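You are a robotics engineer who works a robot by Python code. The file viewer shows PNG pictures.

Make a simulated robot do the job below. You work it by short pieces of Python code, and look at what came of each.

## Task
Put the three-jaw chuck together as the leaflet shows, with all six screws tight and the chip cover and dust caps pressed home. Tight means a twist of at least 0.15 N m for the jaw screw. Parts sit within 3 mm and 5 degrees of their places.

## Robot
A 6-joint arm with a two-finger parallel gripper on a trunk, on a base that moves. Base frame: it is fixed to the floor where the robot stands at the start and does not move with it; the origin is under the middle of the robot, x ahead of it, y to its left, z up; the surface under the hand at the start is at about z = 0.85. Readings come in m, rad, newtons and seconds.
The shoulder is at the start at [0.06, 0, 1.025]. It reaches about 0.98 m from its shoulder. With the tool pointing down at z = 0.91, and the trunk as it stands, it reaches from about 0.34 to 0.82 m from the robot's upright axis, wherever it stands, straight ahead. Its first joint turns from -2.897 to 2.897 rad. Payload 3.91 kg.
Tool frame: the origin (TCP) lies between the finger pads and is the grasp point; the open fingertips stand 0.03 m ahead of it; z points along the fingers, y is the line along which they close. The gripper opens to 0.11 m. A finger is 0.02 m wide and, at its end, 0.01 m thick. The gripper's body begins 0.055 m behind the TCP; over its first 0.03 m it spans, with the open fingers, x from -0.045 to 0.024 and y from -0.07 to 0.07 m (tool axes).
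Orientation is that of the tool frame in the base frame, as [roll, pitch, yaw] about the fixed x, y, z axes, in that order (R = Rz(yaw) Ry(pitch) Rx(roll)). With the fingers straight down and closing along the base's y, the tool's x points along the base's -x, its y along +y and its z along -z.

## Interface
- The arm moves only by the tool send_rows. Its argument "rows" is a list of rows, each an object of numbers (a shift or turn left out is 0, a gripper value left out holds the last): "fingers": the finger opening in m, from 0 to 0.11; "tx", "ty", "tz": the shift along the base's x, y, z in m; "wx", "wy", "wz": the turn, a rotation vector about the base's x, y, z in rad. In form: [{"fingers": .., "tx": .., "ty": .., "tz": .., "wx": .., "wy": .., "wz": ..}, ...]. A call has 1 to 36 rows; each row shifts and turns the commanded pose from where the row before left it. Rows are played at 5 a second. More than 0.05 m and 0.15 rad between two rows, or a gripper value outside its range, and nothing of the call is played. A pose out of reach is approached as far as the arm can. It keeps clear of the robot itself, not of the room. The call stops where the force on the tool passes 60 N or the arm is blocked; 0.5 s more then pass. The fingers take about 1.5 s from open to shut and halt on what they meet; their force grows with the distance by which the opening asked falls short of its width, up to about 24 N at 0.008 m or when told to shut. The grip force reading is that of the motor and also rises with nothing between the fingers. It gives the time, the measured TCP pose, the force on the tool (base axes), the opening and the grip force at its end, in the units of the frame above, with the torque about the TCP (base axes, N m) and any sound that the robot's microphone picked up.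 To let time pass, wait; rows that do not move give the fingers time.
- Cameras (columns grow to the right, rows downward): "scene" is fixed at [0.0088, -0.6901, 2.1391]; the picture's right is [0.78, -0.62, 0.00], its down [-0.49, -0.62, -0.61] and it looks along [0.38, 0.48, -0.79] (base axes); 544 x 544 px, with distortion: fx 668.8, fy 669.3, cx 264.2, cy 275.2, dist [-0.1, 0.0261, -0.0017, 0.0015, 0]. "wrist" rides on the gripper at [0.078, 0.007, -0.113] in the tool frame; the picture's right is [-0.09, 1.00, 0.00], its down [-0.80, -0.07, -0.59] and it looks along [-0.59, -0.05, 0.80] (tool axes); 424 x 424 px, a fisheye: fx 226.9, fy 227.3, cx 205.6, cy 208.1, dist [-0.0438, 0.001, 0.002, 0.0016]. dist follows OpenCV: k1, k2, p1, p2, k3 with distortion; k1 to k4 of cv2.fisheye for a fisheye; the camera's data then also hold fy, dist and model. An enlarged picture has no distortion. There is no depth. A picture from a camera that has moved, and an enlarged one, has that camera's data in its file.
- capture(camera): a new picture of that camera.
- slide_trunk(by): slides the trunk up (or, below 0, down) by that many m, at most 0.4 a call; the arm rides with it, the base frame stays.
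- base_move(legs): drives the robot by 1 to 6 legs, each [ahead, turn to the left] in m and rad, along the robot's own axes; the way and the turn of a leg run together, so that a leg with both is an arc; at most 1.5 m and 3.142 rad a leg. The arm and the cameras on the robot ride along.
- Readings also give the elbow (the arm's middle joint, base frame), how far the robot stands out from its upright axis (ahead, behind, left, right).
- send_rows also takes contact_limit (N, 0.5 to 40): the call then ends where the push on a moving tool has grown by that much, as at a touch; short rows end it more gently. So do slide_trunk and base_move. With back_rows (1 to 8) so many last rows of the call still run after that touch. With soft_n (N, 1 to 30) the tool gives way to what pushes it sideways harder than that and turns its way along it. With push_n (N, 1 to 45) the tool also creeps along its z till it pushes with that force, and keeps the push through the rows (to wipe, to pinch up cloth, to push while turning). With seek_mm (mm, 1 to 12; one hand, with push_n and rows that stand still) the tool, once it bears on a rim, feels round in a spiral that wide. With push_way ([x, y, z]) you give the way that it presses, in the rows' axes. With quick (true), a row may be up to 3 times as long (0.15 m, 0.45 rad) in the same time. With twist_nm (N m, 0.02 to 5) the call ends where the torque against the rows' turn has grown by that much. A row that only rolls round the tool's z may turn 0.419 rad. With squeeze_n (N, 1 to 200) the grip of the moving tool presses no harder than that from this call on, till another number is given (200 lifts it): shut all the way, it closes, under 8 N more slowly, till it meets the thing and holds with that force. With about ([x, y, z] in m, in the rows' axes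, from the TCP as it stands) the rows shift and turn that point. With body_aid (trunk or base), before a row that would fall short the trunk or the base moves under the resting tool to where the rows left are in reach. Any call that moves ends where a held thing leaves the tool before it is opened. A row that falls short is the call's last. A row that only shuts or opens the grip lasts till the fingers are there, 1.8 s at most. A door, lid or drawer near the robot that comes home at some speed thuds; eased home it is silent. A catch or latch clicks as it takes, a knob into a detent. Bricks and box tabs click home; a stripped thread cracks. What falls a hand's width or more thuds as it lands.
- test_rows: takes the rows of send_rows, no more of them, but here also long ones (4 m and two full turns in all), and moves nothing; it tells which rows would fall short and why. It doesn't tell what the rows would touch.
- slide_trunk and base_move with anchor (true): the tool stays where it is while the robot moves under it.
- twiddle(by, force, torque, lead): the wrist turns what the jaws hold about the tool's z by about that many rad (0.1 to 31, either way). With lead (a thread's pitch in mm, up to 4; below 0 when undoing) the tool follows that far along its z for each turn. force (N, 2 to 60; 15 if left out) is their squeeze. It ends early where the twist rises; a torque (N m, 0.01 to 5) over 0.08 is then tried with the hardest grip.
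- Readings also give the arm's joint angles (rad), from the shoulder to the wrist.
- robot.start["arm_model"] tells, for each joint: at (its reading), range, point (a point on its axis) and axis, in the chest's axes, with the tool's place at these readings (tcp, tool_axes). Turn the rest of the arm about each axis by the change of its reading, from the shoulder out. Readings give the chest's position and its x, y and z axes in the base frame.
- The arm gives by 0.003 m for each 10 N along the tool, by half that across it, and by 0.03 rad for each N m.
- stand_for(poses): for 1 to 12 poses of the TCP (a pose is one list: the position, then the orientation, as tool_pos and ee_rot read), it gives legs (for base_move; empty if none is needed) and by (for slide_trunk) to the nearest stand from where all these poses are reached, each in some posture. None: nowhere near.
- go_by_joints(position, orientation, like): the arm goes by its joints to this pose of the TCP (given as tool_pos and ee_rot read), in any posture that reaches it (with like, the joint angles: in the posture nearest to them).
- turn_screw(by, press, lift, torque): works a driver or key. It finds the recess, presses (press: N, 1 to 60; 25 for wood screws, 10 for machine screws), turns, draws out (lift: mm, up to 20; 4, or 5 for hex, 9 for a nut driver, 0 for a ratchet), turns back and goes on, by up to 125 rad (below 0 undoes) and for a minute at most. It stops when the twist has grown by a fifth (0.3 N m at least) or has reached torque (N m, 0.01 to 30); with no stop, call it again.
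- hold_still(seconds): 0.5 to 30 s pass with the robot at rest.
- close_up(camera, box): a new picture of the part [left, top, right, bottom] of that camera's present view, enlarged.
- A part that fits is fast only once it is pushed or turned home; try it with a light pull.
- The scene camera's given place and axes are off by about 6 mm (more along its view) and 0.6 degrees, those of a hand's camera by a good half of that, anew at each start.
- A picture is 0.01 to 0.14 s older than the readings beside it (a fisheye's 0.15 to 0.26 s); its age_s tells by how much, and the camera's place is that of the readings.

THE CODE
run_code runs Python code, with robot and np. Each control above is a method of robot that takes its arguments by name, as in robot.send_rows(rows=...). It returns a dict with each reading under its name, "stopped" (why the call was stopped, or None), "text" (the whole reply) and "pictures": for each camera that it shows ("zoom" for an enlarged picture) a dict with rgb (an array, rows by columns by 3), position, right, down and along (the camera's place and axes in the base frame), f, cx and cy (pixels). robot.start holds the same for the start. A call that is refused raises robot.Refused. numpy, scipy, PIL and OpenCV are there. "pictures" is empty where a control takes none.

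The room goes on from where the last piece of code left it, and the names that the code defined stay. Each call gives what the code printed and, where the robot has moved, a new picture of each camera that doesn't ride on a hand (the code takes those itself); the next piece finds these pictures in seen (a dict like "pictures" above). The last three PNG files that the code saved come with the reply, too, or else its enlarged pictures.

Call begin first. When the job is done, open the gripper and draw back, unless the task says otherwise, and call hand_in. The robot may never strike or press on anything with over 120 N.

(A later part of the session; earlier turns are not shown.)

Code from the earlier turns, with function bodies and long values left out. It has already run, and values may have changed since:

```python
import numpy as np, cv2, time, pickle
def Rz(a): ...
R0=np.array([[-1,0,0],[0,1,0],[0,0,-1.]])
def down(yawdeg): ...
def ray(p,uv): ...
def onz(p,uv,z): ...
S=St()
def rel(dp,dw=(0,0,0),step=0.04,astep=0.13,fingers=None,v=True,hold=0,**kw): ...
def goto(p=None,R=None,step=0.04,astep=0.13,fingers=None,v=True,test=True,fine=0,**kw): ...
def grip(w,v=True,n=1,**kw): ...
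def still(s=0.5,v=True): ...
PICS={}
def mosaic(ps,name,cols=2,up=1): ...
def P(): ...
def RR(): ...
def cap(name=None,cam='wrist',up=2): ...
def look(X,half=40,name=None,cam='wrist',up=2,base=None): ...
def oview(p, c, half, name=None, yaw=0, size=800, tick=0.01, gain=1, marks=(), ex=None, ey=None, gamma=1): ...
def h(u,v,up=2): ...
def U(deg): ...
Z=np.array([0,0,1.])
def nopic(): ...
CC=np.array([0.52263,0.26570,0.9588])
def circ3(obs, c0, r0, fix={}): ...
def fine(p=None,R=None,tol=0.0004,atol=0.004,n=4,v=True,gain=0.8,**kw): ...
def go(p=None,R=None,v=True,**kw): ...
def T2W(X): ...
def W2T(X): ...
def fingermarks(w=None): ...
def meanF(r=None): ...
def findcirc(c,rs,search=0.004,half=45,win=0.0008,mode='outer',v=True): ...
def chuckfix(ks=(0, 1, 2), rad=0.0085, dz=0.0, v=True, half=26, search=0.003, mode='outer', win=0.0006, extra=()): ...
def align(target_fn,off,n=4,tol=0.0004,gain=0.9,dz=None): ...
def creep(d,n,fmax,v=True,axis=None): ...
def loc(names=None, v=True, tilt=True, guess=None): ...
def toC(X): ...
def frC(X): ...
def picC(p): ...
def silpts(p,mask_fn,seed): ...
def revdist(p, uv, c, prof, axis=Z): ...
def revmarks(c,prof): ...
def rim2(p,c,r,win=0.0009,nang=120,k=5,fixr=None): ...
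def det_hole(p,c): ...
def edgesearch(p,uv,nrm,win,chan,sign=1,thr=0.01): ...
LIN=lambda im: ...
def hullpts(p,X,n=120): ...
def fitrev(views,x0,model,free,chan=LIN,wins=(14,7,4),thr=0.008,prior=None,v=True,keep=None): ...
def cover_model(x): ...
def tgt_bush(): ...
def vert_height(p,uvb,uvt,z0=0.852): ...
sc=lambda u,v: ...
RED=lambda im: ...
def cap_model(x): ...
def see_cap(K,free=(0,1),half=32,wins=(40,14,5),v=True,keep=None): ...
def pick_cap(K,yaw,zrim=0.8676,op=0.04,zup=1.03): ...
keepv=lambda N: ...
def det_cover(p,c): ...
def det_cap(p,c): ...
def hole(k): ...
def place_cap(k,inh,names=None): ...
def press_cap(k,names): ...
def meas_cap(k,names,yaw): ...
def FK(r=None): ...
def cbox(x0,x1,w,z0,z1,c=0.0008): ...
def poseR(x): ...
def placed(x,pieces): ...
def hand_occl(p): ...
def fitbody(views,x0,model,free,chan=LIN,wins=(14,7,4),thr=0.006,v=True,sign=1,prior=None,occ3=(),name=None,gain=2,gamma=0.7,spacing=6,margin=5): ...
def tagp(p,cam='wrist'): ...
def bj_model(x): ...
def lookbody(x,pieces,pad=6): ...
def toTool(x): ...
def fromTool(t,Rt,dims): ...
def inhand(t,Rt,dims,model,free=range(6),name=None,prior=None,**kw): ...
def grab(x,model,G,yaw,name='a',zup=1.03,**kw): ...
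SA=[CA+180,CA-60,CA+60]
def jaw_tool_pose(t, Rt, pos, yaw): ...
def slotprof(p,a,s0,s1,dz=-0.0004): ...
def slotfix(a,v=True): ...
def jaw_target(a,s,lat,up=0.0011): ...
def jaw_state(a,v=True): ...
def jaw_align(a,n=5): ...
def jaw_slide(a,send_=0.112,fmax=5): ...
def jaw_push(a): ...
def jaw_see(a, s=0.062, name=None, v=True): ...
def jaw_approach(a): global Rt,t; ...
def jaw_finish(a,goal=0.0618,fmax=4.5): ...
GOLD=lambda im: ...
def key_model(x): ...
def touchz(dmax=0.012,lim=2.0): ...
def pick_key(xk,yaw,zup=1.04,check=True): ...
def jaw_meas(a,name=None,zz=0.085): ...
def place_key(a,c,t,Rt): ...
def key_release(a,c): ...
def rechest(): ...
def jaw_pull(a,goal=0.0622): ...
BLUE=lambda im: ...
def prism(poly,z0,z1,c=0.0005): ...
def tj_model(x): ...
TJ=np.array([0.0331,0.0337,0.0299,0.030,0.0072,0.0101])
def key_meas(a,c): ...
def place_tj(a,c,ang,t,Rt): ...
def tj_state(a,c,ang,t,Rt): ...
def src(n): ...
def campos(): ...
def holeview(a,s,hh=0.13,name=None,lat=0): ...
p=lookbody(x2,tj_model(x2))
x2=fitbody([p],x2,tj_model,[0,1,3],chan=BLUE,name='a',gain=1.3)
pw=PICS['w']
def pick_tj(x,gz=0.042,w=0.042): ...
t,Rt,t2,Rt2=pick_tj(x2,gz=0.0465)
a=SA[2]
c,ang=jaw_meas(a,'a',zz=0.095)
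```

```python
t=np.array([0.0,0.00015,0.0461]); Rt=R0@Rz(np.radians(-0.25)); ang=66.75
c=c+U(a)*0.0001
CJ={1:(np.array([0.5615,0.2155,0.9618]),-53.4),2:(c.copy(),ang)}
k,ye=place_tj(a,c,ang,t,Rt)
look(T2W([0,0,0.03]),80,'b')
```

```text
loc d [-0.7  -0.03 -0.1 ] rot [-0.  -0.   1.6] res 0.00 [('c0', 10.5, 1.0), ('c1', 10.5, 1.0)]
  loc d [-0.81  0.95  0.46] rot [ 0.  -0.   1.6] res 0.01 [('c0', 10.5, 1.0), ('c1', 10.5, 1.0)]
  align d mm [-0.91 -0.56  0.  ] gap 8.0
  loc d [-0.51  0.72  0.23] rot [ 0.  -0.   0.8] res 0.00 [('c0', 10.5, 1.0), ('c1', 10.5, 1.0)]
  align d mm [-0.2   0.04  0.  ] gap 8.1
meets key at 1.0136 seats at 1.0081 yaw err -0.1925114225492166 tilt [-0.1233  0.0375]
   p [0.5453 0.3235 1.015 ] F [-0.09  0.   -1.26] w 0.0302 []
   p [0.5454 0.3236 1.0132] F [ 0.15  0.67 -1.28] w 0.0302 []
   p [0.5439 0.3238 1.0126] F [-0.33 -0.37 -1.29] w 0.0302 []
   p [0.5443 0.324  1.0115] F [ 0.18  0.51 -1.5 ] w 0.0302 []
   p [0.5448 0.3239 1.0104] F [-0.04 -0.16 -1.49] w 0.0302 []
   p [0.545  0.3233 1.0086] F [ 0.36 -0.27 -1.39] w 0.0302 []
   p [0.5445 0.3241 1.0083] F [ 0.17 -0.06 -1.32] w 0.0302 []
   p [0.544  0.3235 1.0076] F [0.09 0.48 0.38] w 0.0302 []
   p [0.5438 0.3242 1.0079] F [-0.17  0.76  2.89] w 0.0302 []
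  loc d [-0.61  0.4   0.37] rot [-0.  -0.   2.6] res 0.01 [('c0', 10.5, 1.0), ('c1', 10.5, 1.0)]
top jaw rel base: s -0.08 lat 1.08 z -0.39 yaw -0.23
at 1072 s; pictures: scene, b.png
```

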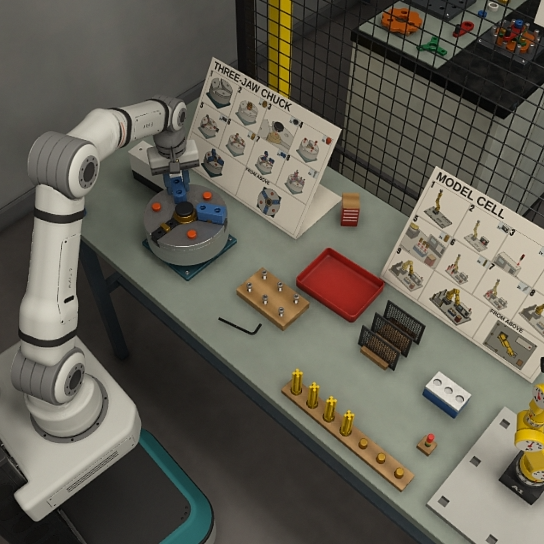

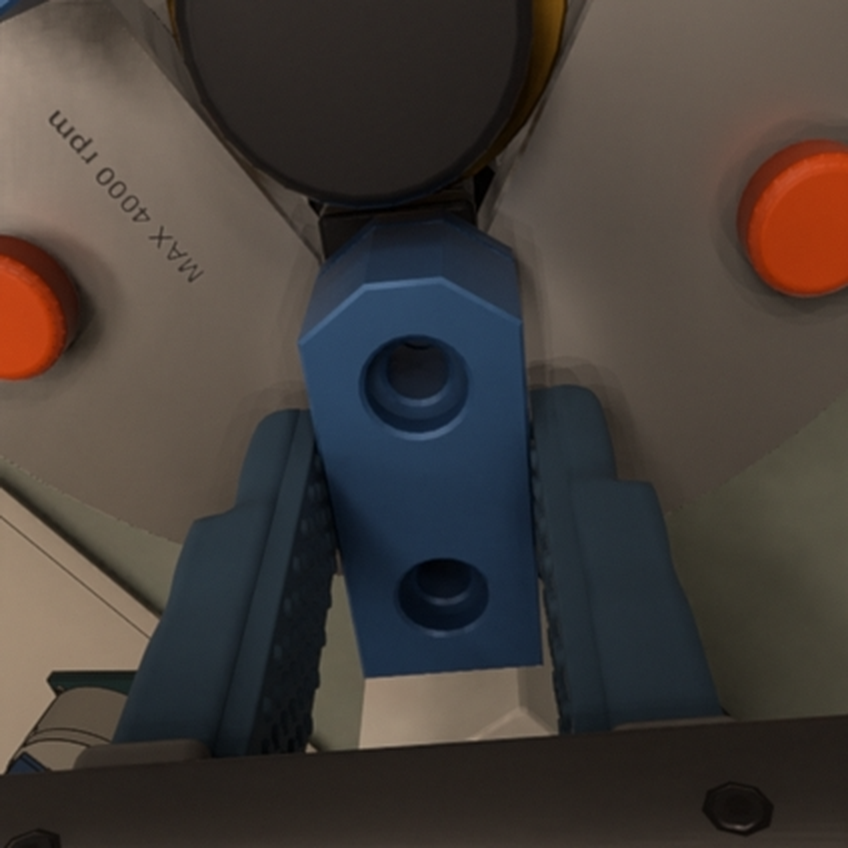

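```python
def tj_center(a,c,ang,t,Rt,tol=0.0003):
    rel([0,0,0.002],v=False,hold=2); print(meanF())
    for i in range(6):
        k,ye=tj_state(a,c,ang,t,Rt)
        if abs(k[1])<tol: break
        rel(-U(a+90)*k[1]*0.7-U(a)*k[0]*0.3,v=False,hold=3); print(meanF())
    return k,ye
k,ye=tj_center(a,c,ang,t,Rt)
```

```text
[ 0.29  0.14 -0.78]
  loc d [-0.91  0.04  0.05] rot [-0.  -0.   1.1] res 0.00 [('c0', 10.5, 1.0), ('c1', 10.5, 1.0)]
top jaw rel base: s -0.07 lat 0.51 z -0.33 yaw -0.26
[-0.34 -0.25  0.45]
  loc d [-0.78  0.12  0.62] rot [ 0.  -0.   1.5] res 0.01 [('c0', 10.5, 1.0), ('c1', 10.5, 1.0)]
top jaw rel base: s -0.07 lat -0.17 z -0.38 yaw -0.22
at 1074 s; pictures: scene, 2279_zoom.png, 2281_zoom.png, 2282_zoom.png
```

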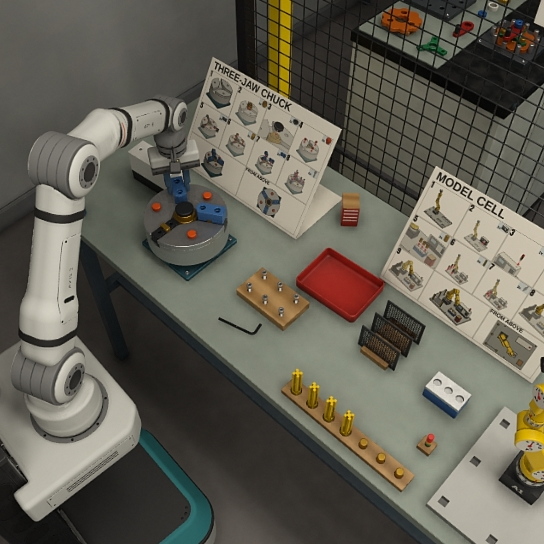

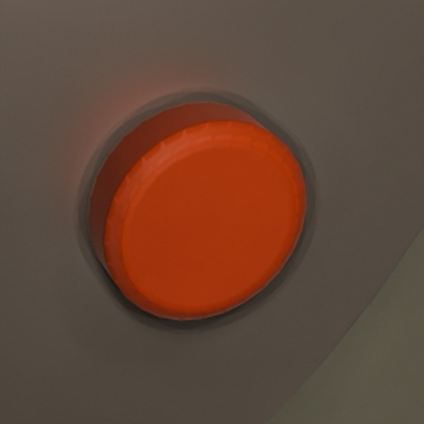

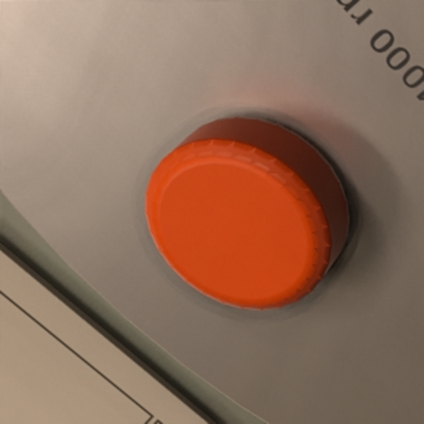

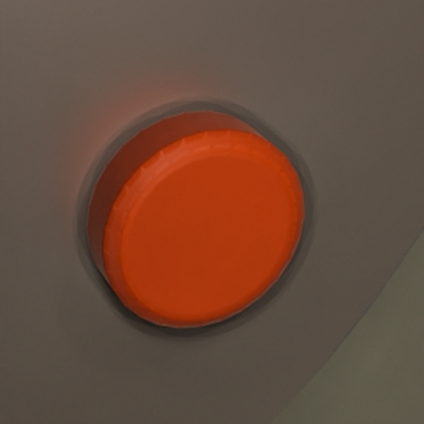

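```python
grip(0.044)
rel([0,0,0.035],step=0.01,v=False)
def holeview(a,s,hh=0.165,lat=0):
    R=down(a); off=R@RR().T@(campos()-P())
    X=CC+U(a)*s+U(a+90)*lat+Z*0.033
    goto(X+Z*hh-off,R,v=False); still(v=False); loc()
    p=look(X,32); print('cam rel hole',((toC(campos())-X)*1000).round(1)); return picC(p),X
v1,X=holeview(a,0.044,lat=0.0013); i1=oview(v1,X,0.016,None,yaw=a+180,gain=2.5,gamma=0.6,tick=0.002,size=500)
v2,X=holeview(a,0.080,lat=0.001); i2=oview(v2,X,0.016,None,yaw=a+180,gain=2.5,gamma=0.6,tick=0.002,size=500)
mosaic([i1,i2],'m',cols=2)
goto(np.r_[P()[:2],1.07],down(a),v=False)
goto([0.345,0.60,1.04],down(100),v=False); still()
cap('w')
q=look([0.35,0.555,0.879],70)
oview(q,[0.35,0.555,0.879],0.08,'a',yaw=0,gain=1.5,gamma=0.7)
```

```text
t 1074.7 p [0.5449 0.3233 1.007 ] yaw 66.86 z [-0.002 -0.001 -1.   ] F [-0.2, -1.2, 0.1] T [0.0, 0.01, -0.02] w 0.0434 g 0.2 stop: None
    mean force: [-0.09, -0.02, 0.25]
  loc d [-0.89  0.08 -0.14] rot [-0.   0.   0.5] res 0.00 [('c0', 10.5, 1.0), ('c1', 10.5, 1.0)]
cam rel hole [ -0.6  -0.8 164.6]
  loc d [-2.11  0.35 -0.04] rot [-0.   0.   0.1] res 0.00 [('c0', 10.5, 1.0)]
cam rel hole [  0.9  -0.3 165.2]
 t 1081.7 p [0.3441 0.6013 1.0371] yaw 100.02 z [ 0.004 -0.002 -1.   ] F [-0.3, 0.0, -0.2] T [0.02, 0.01, 0.0] w 0.0434 g 0.0 stop: None
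    mean force: [0.18, -0.42, 0.17]
at 1082 s; pictures: scene, m.png, w.png, a.png
```

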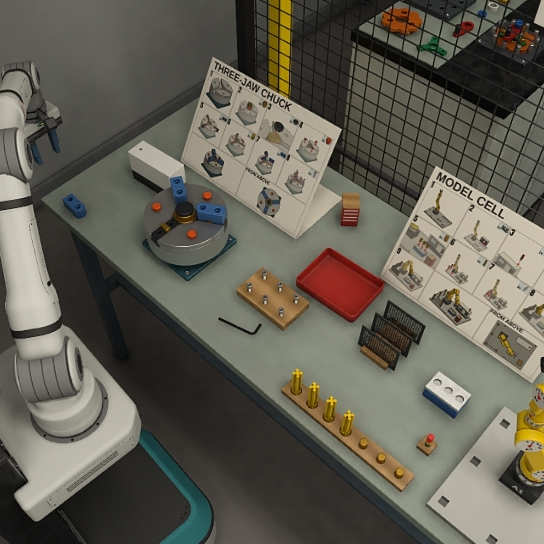

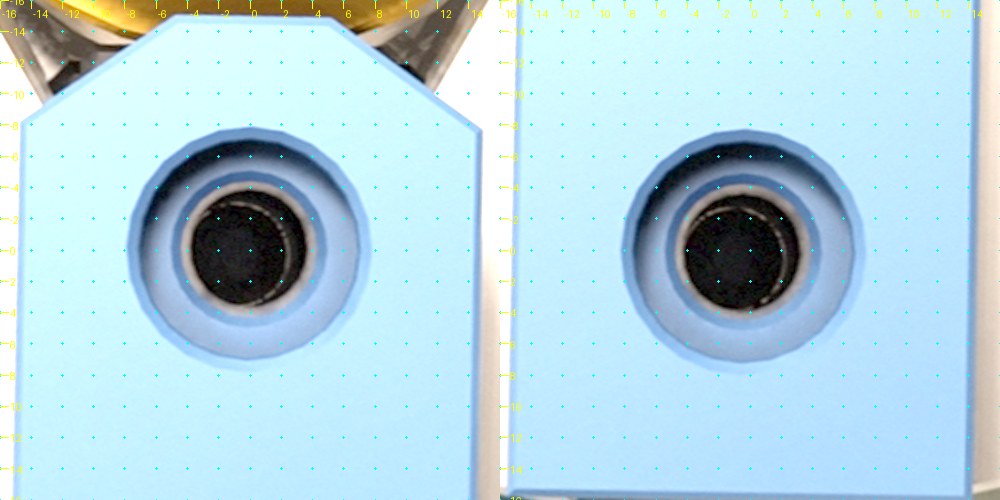

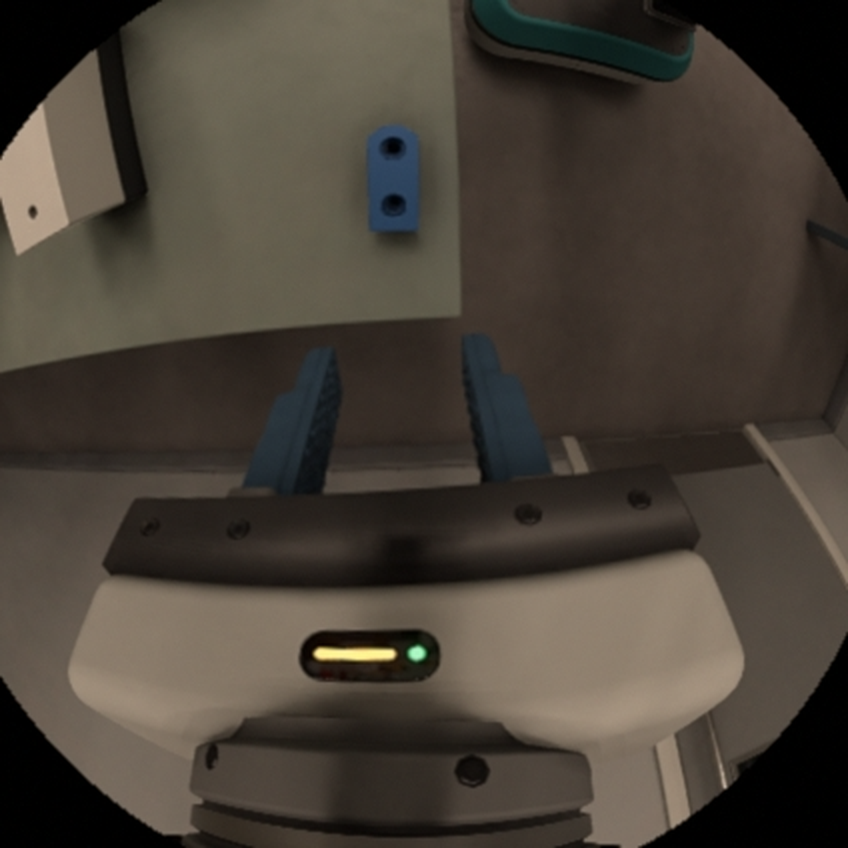

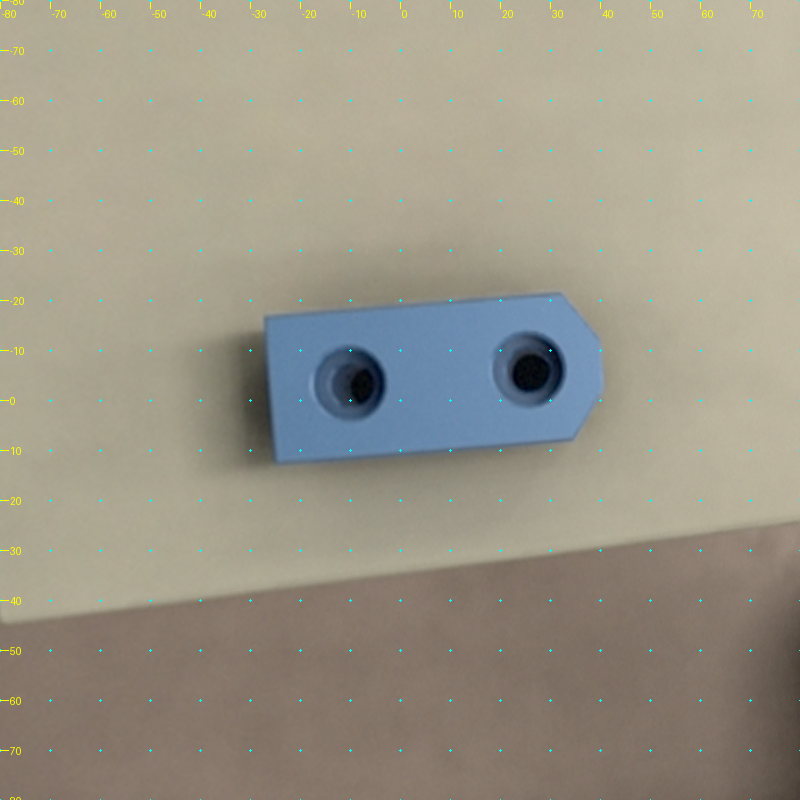

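```python
x3=np.r_[0.3548,0.5474,0.849,np.radians(94.5),0,0,TJ]
p=lookbody(x3,tj_model(x3)); x3=fitbody([p],x3,tj_model,[0,1,3],chan=BLUE,name='a',gain=1.3)
t,Rt,t2,Rt2=pick_tj(x3,gz=0.043,w=0.046)
```

```text
fit [0.3545 0.5477 0.849 ] ypr [94.6  0.   0. ] [33.1 33.7 29.9 30.   7.2 10.1] med res mm 0.030 n 148
fine 1 p [0.3541 0.5474 0.9264] err mm [-0.42 -0.35 -0.55] mrad [1.5 3.7 0.8]
fit [0.3542 0.5469 0.8487] ypr [94.61  0.    0.  ] [33.1 33.7 29.9 30.   7.2 10.1] med res mm 0.046 n 156
fine 1 p [0.3536 0.5465 0.8918] err mm [-0.61 -0.4  -0.25] mrad [-2.2 -2.8  0. ]
fit [0.3545 0.547  0.8487] ypr [94.54  0.    0.  ] [33.1 33.7 29.9 30.   7.2 10.1] med res mm 0.048 n 159
 t 1095.2 p [0.3541 0.5469 0.8912] yaw 94.58 z [ 0.004 -0.003 -1.   ] F [0.6, 0.7, 0.9] T [-0.02, -0.03, 0.0] w 0.03 g 24.3 stop: None
    mean force: [-0.2, -0.05, 0.46]
fit [0.354  0.5472 0.8485] ypr [94.21  0.    0.  ] [33.1 33.7 29.9 30.   7.2 10.1] med res mm 0.059 n 94
  at grip mm [-0.44  0.27 42.68] rel ypr [-0.37 -0.19  0.22]
 t 1098.8 p [0.3535 0.5465 1.05  ] yaw 94.54 z [-0.004  0.002 -1.   ] F [0.0, 0.2, -2.1] T [-0.01, -0.02, -0.01] w 0.03 g 23.5 stop: None
    mean force: [0.21, -0.19, -1.31]
fit [0.353  0.5471 1.0072] ypr [94.28 -0.31  0.47] [33.1 33.7 29.9 30.   7.2 10.1] med res mm 0.048 n 96
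  in hand mm [-0.51  0.21 42.79] rel ypr [-0.26 -0.19  0.22]
at 1099 s; pictures: scene, a.png, b.png
```

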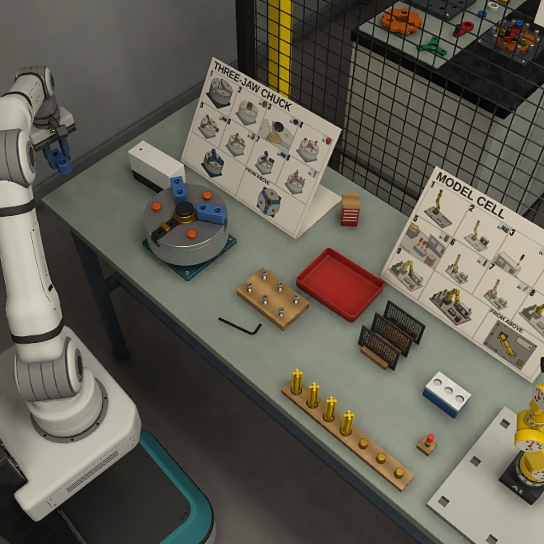

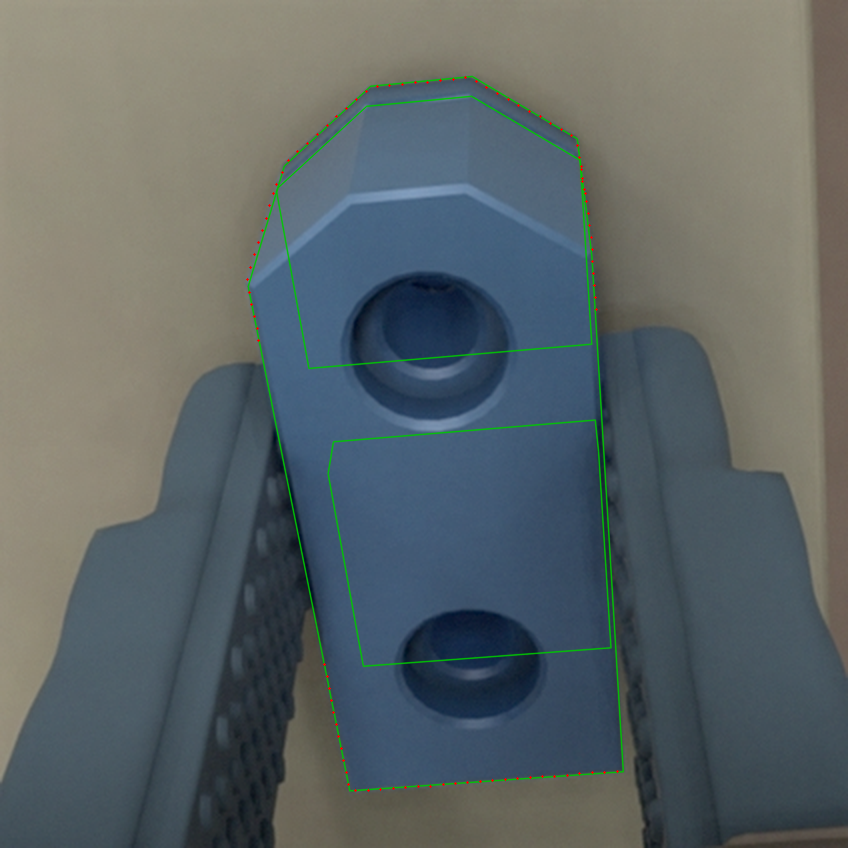

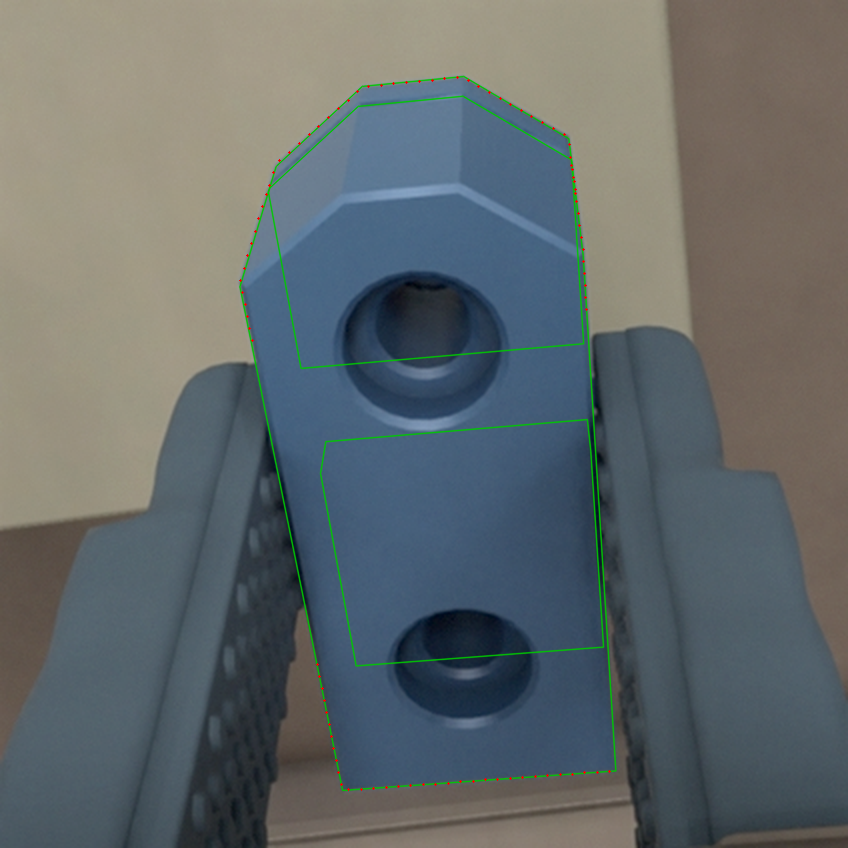

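```python
a=SA[0]
goto([0.39,0.38,1.065],down(140),v=False)
c,ang=jaw_meas(a,'a',zz=0.092); print(c,ang,(c-CC)@U(a),(c-CC)@U(a+90))
key_meas(a,c)
t3,Rt3,_=inhand(t2,Rt2,TJ,tj_model,chan=BLUE,gain=1.3,name='b',free=[0,1,2,3])
```

```text
loc d [ 0.59 -0.23  0.17] rot [0.  0.  1.4] res 0.00 [('c2', 10.5, 1.0), ('c1', 10.5, 1.0)]
  jaw holes (s,lat,r,score) [[44.99, -0.13, 4.7, 0.88], [81.12, 0.06, 4.7, 0.82]]
[0.4601 0.2576 0.9618] 187.69488350876046 0.06305408310496048 -3.753408863479371e-05
  key edges s -6.05 6.0
fit [0.4088 0.252  1.0083] ypr [-173.06   -0.17    0.21] [33.1 33.7 29.9 30.   7.2 10.1] med res mm 0.051 n 97
  in hand mm [-0.47  0.28 42.6 ] rel ypr [-0.19 -0.19  0.22]
at 1103 s; pictures: scene, a.png, b.png
```

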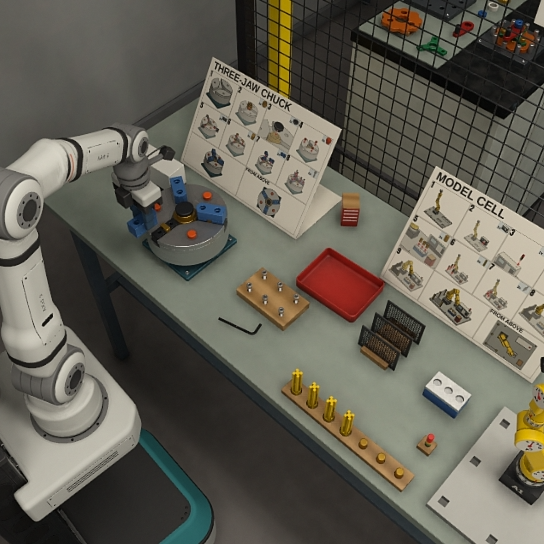

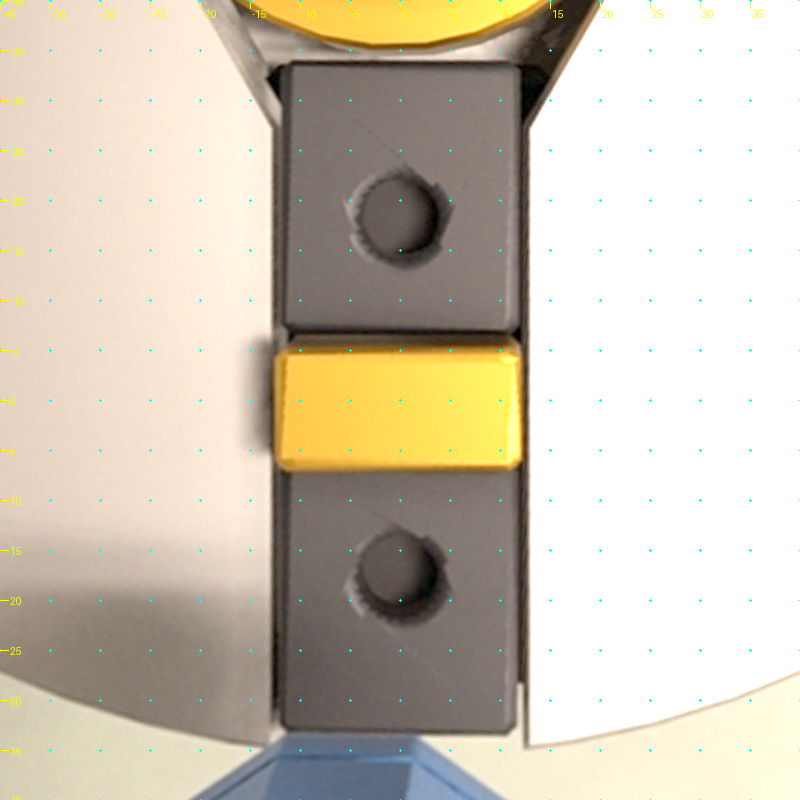

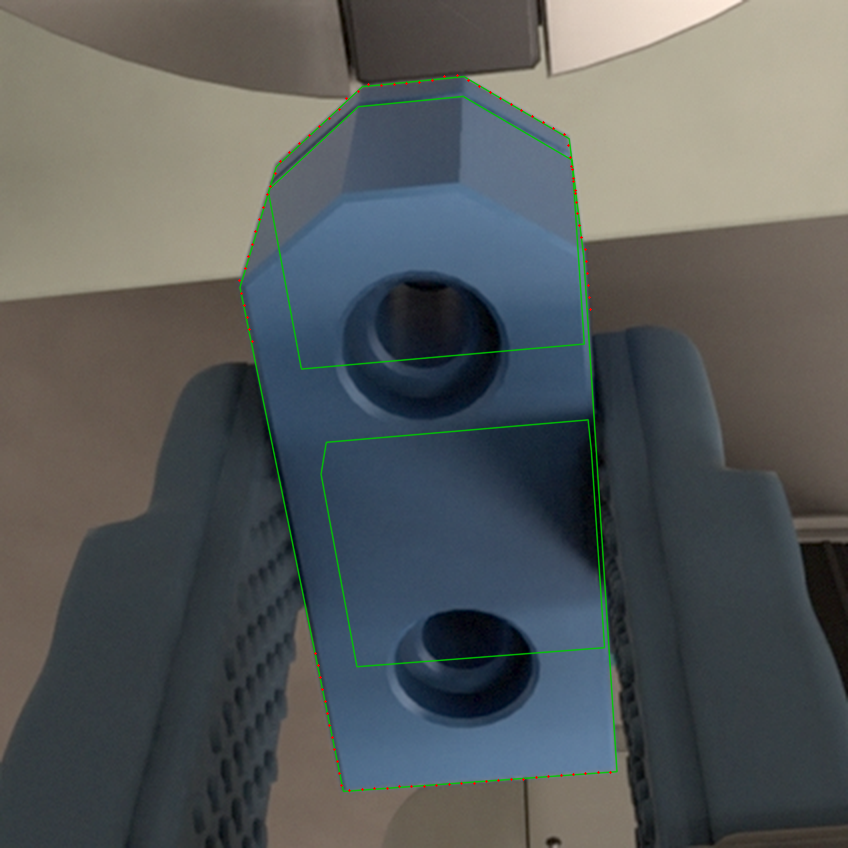

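```python
t=np.array([-0.00047,0.00025,0.0426]); Rt=R0@Rz(np.radians(-0.22)); ang=187.15
CJ[0]=(c.copy(),ang)
k,ye=place_tj(a,c,ang,t,Rt)
if abs(k[2])<0.001: k,ye=tj_center(a,c,ang,t,Rt)
look(T2W([0,0,0.03]),80,'b')
```

```text
loc d [-0.6  -0.6  -0.01] rot [-0.  -0.  -0.5] res 0.00 [('c2', 10.5, 1.0), ('c1', 10.5, 1.0)]
  loc d [-0.36 -0.96  0.3 ] rot [0.  0.  0.2] res 0.00 [('c2', 10.5, 1.0), ('c1', 10.5, 1.0)]
  align d mm [-0.11 -0.89  0.  ] gap 8.7
  loc d [-0.26  0.14  0.14] rot [0.  0.  2.1] res 0.01 [('c2', 10.5, 1.0), ('c1', 10.5, 1.0)]
  align d mm [0.35 0.23 0.  ] gap 8.2
  loc d [ 0.3  -0.56  0.22] rot [-0.   0.  -0.5] res 0.00 [('c2', 10.5, 1.0), ('c1', 10.5, 1.0)]
  align d mm [-0.6   0.93  0.  ] gap 8.7
  loc d [-0.47  0.04  0.05] rot [0.  0.  2.4] res 0.01 [('c2', 10.5, 1.0), ('c1', 10.5, 1.0)]
  align d mm [0.03 0.05 0.  ] gap 9.0
meets key at 1.0100 seats at 1.0045 yaw err 0.2654486099353903 tilt [-0.0937 -0.3168]
   p [0.4607 0.2569 1.0124] F [ 0.46  0.04 -1.36] w 0.03 []
   p [0.4605 0.2568 1.0108] F [ 0.1   0.05 -1.55] w 0.03 []
   p [0.4598 0.2574 1.0089] F [-0.37  0.1  -1.24] w 0.03 []
   p [0.4602 0.2565 1.0091] F [ 1.1   0.96 -0.34] w 0.03 []
   p [0.4604 0.2567 1.0074] F [ 1.08  0.13 -1.44] w 0.03 []
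   p [0.4597 0.2562 1.007 ] F [ 1.01  0.44 -1.56] w 0.03 []
   p [0.4602 0.2566 1.0048] F [ 0.36 -0.25 -1.11] w 0.03 []
   p [0.4606 0.2567 1.0048] F [-0.06  0.39 -1.03] w 0.03 []
   p [0.4604 0.256  1.0046] F [-0.57 -0.01  2.53] w 0.03 []
  loc d [ 0.11 -0.85  0.37] rot [0.  0.  0.3] res 0.00 [('c2', 10.5, 1.0), ('c1', 10.5, 1.0)]
top jaw rel base: s 0.24 lat 0.89 z -0.14 yaw 0.15
[ 0.05  0.34 -1.47]
  loc d [ 0.4  -0.72  0.53] rot [0.  0.  0.8] res 0.00 [('c2', 10.5, 1.0), ('c1', 10.5, 1.0)]
top jaw rel base: s 0.53 lat 0.11 z 0.55 yaw 0.10
at 1117 s; pictures: scene, b.png
```

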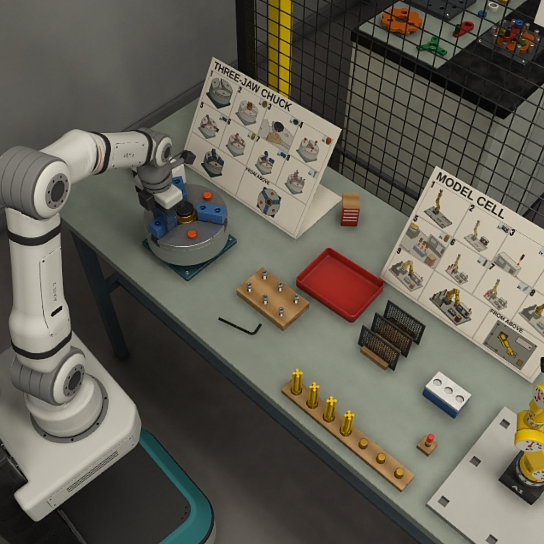

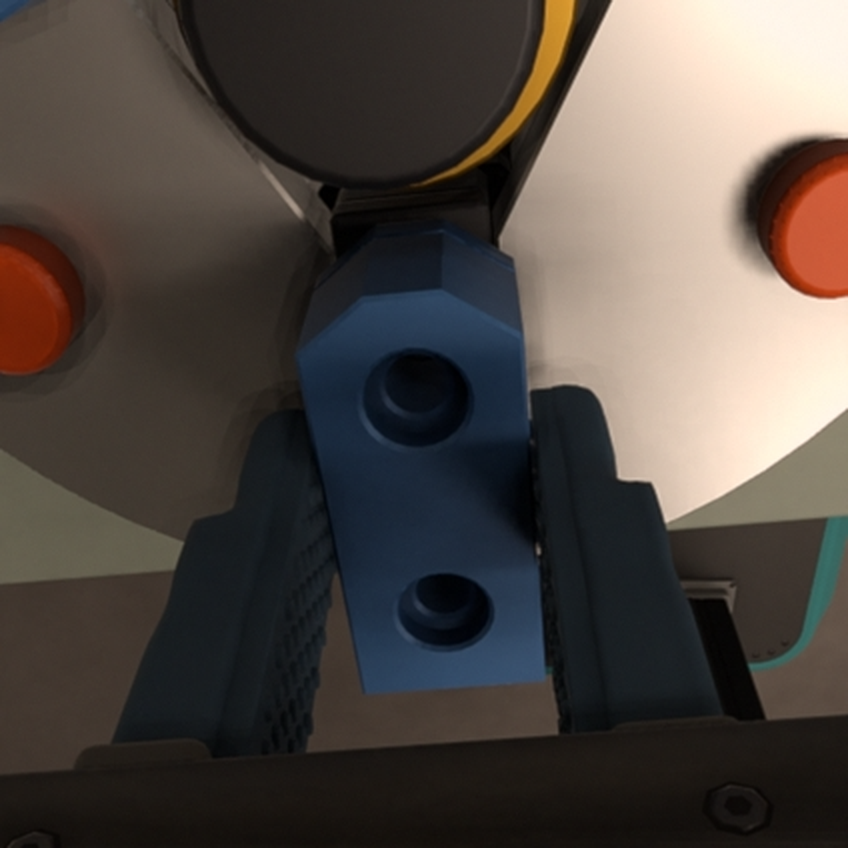

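```python
r=creep([0,0,-0.0006],3,-0.6)
k,ye=tj_state(a,c,ang,t,Rt)
grip(0.044)
rel([0,0,0.035],step=0.01,v=False)
v1,X=holeview(a,0.045,lat=0.0); i1=oview(v1,X,0.016,None,yaw=a+180,gain=2,gamma=0.6,tick=0.002,size=500)
v2,X=holeview(a,0.081,lat=0.0); i2=oview(v2,X,0.016,None,yaw=a+180,gain=2,gamma=0.6,tick=0.002,size=500)
mosaic([i1,i2],'m',cols=2)
cap('w')
```

```text
p [0.4606 0.2567 1.0054] F [ 0.22  0.4  -1.18] w 0.03 []
   p [0.4597 0.2574 1.0047] F [ 0.76  0.67 -0.11] w 0.03 []
  loc d [-0.21 -0.13  0.35] rot [0.  0.  2.2] res 0.01 [('c2', 10.5, 1.0), ('c1', 10.5, 1.0)]
top jaw rel base: s 0.53 lat -0.11 z -0.02 yaw 0.13
 t 1119.4 p [0.4596 0.2572 1.0039] yaw -173.00 z [ 0.     0.007 -1.   ] F [0.2, 0.3, -0.4] T [0.01, -0.01, 0.03] w 0.0437 g 0.1 stop: None
    mean force: [0.41, 0.16, -0.03]
  loc d [ 0.61 -1.63  2.84] rot [-0.   0.   1.4] res 0.01 [('c2', 10.5, 1.0), ('c1', 10.5, 1.0)]
cam rel hole [  2.5   3.2 160.6]
  loc d [ 0.21 -1.43 -0.03] rot [-0.  -0.   0.1] res 0.00 [('c1', 10.5, 1.0)]
cam rel hole [ -1.1   2.6 164.6]
at 1123 s; pictures: scene, m.png, w.png
```

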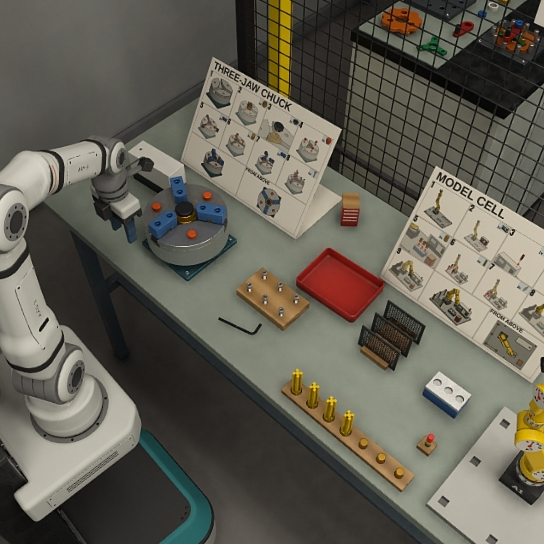

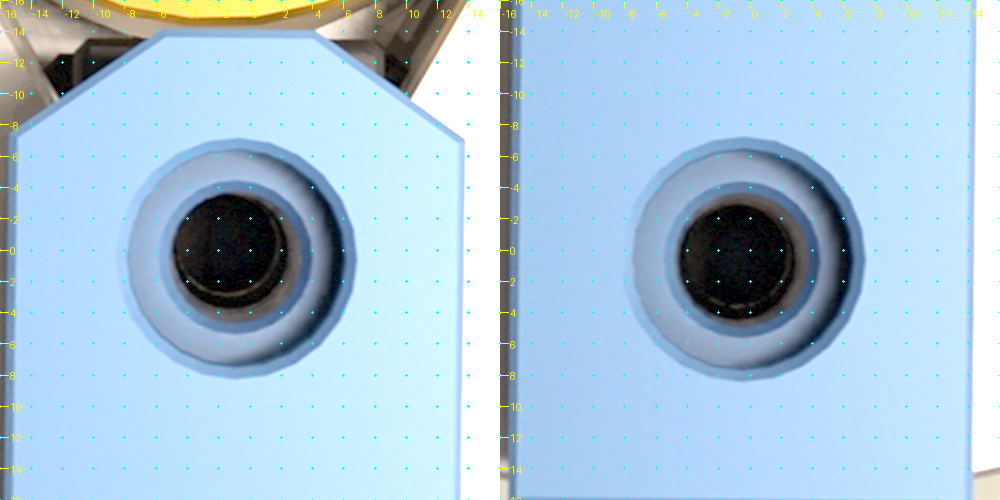

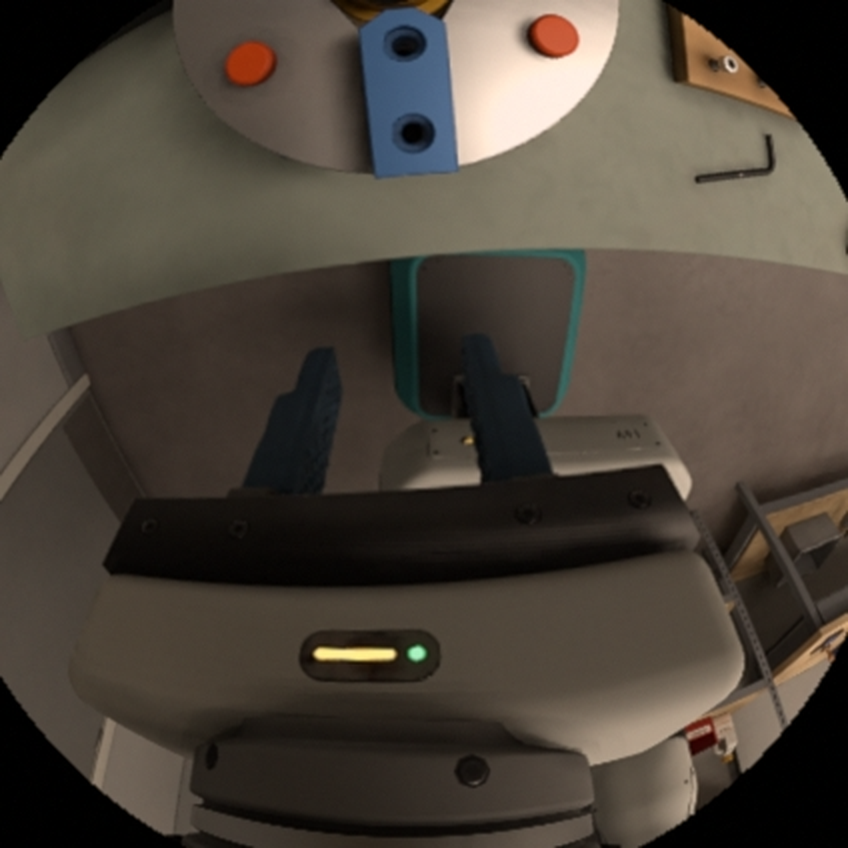

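```python
goto(np.r_[P()[:2],1.07],down(187),v=False)
goto([0.42,0.15,1.07],down(100),v=False)
goto([0.52,0.05,1.03],down(10),v=False)
goto([0.62,0.0,0.99],down(0),v=False); still()
cap('w')
q=look([0.55,0.0,0.87],110); RV1=q
oview(q,[0.55,0.0,0.868],0.11,'a',yaw=0,gain=1.3,gamma=0.8)
```

```text
t 1131.0 p [0.6216 0.0007 0.9882] yaw 0.11 z [-0.     0.002 -1.   ] F [0.1, -0.4, -0.1] T [-0.01, -0.01, -0.01] w 0.0437 g 0.0 stop: None
    mean force: [-0.07, 0.02, 0.35]
at 1131 s; pictures: scene, w.png, a.png
```

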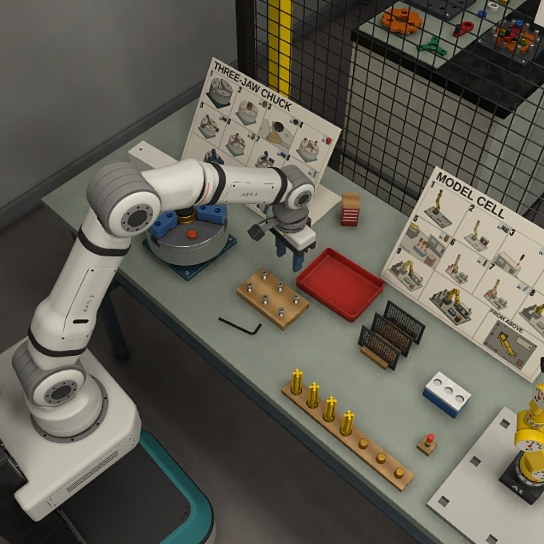

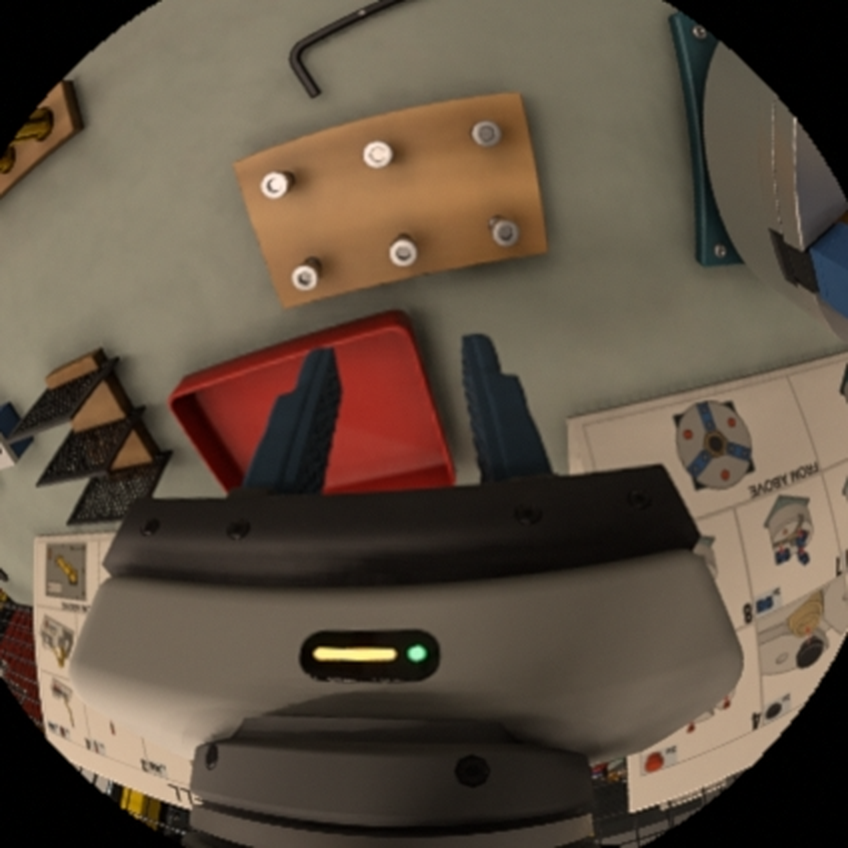

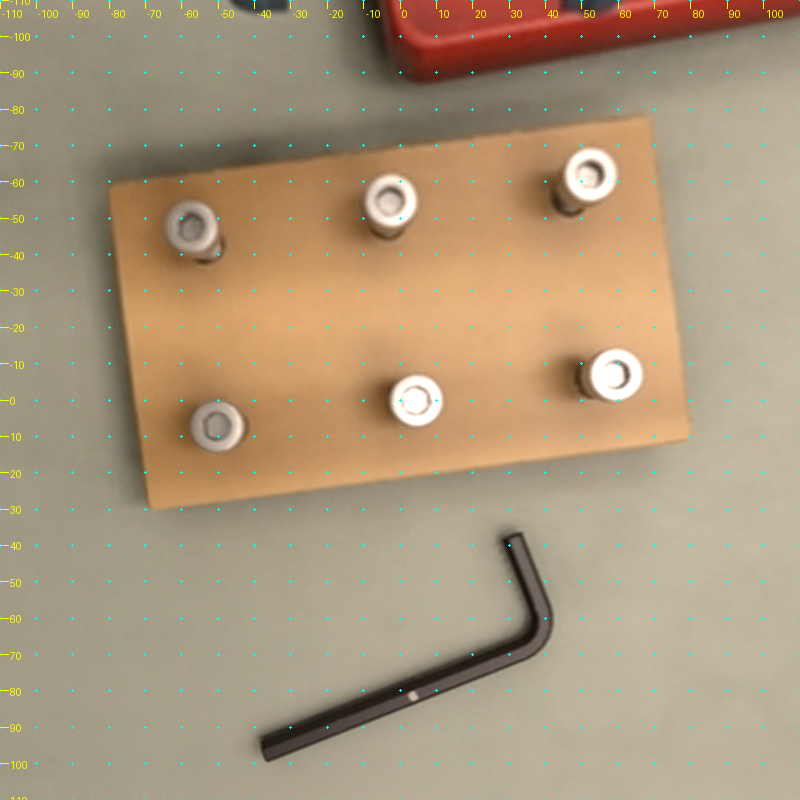

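```python
goto([0.535,0.0,0.96],down(0),v=False); still()
cap('w')
q2=look([0.575,0.0,0.88],110); RV2=q2
look([0.55,-0.004,0.88],30,'b')
for n in ['rim','rim2','tri','circ3','fitrev','cap_model']: src(n)
```

```text
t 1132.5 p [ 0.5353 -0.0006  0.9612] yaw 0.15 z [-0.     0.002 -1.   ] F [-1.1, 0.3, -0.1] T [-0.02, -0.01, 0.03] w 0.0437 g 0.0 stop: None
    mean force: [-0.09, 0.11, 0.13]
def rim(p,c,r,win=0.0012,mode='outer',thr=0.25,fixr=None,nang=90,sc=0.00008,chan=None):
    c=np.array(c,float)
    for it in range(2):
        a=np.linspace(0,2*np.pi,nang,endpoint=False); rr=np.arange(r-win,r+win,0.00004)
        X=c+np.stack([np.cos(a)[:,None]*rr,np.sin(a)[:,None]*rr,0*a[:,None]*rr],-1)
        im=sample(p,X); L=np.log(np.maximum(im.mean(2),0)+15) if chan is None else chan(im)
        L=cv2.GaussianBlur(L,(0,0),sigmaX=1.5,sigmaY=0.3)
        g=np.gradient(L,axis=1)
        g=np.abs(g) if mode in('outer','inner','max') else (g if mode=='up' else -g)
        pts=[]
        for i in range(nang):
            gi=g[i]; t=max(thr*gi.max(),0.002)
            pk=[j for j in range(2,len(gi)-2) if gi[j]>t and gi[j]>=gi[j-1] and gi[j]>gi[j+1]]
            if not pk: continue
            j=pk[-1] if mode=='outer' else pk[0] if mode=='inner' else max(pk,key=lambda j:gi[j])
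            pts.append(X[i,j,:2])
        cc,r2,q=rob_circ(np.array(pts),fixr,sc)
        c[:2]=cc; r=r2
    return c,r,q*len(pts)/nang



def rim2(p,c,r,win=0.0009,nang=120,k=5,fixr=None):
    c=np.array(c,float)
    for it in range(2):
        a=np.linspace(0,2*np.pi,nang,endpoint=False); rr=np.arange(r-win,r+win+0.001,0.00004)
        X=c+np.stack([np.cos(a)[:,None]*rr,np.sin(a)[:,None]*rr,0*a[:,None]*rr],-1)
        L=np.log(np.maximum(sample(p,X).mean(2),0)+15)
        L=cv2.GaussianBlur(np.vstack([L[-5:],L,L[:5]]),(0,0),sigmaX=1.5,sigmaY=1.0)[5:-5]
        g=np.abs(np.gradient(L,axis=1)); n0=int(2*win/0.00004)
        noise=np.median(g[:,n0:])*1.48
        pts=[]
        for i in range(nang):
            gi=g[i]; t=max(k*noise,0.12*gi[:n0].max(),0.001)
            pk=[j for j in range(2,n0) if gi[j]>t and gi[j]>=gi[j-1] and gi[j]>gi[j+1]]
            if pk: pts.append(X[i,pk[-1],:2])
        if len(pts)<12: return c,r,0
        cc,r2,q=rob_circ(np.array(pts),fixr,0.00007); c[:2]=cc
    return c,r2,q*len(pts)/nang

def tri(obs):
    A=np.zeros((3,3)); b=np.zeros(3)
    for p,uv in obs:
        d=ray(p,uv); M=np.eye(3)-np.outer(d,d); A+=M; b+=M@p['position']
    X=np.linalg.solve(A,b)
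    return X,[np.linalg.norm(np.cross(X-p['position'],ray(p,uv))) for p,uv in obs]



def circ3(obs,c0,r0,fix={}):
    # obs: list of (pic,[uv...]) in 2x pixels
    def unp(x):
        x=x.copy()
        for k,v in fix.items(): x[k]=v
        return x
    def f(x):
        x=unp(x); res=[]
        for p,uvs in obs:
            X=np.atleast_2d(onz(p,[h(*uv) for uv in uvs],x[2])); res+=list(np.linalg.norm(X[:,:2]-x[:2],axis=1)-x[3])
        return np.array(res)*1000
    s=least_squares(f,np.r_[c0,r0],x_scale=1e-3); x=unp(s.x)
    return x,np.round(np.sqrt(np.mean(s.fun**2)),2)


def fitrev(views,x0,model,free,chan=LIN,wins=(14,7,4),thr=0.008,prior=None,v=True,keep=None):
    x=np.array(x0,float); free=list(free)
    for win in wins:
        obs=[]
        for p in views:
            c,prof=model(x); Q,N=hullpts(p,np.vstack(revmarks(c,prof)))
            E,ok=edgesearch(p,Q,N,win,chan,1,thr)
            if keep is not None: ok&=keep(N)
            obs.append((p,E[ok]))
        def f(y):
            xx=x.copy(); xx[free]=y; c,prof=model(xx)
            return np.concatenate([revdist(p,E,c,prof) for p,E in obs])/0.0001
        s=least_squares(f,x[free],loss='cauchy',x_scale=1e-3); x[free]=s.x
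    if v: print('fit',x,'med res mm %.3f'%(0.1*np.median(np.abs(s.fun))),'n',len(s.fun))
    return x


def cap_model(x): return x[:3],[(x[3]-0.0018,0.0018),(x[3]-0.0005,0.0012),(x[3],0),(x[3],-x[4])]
at 1132 s; pictures: scene, w.png, b.png
```

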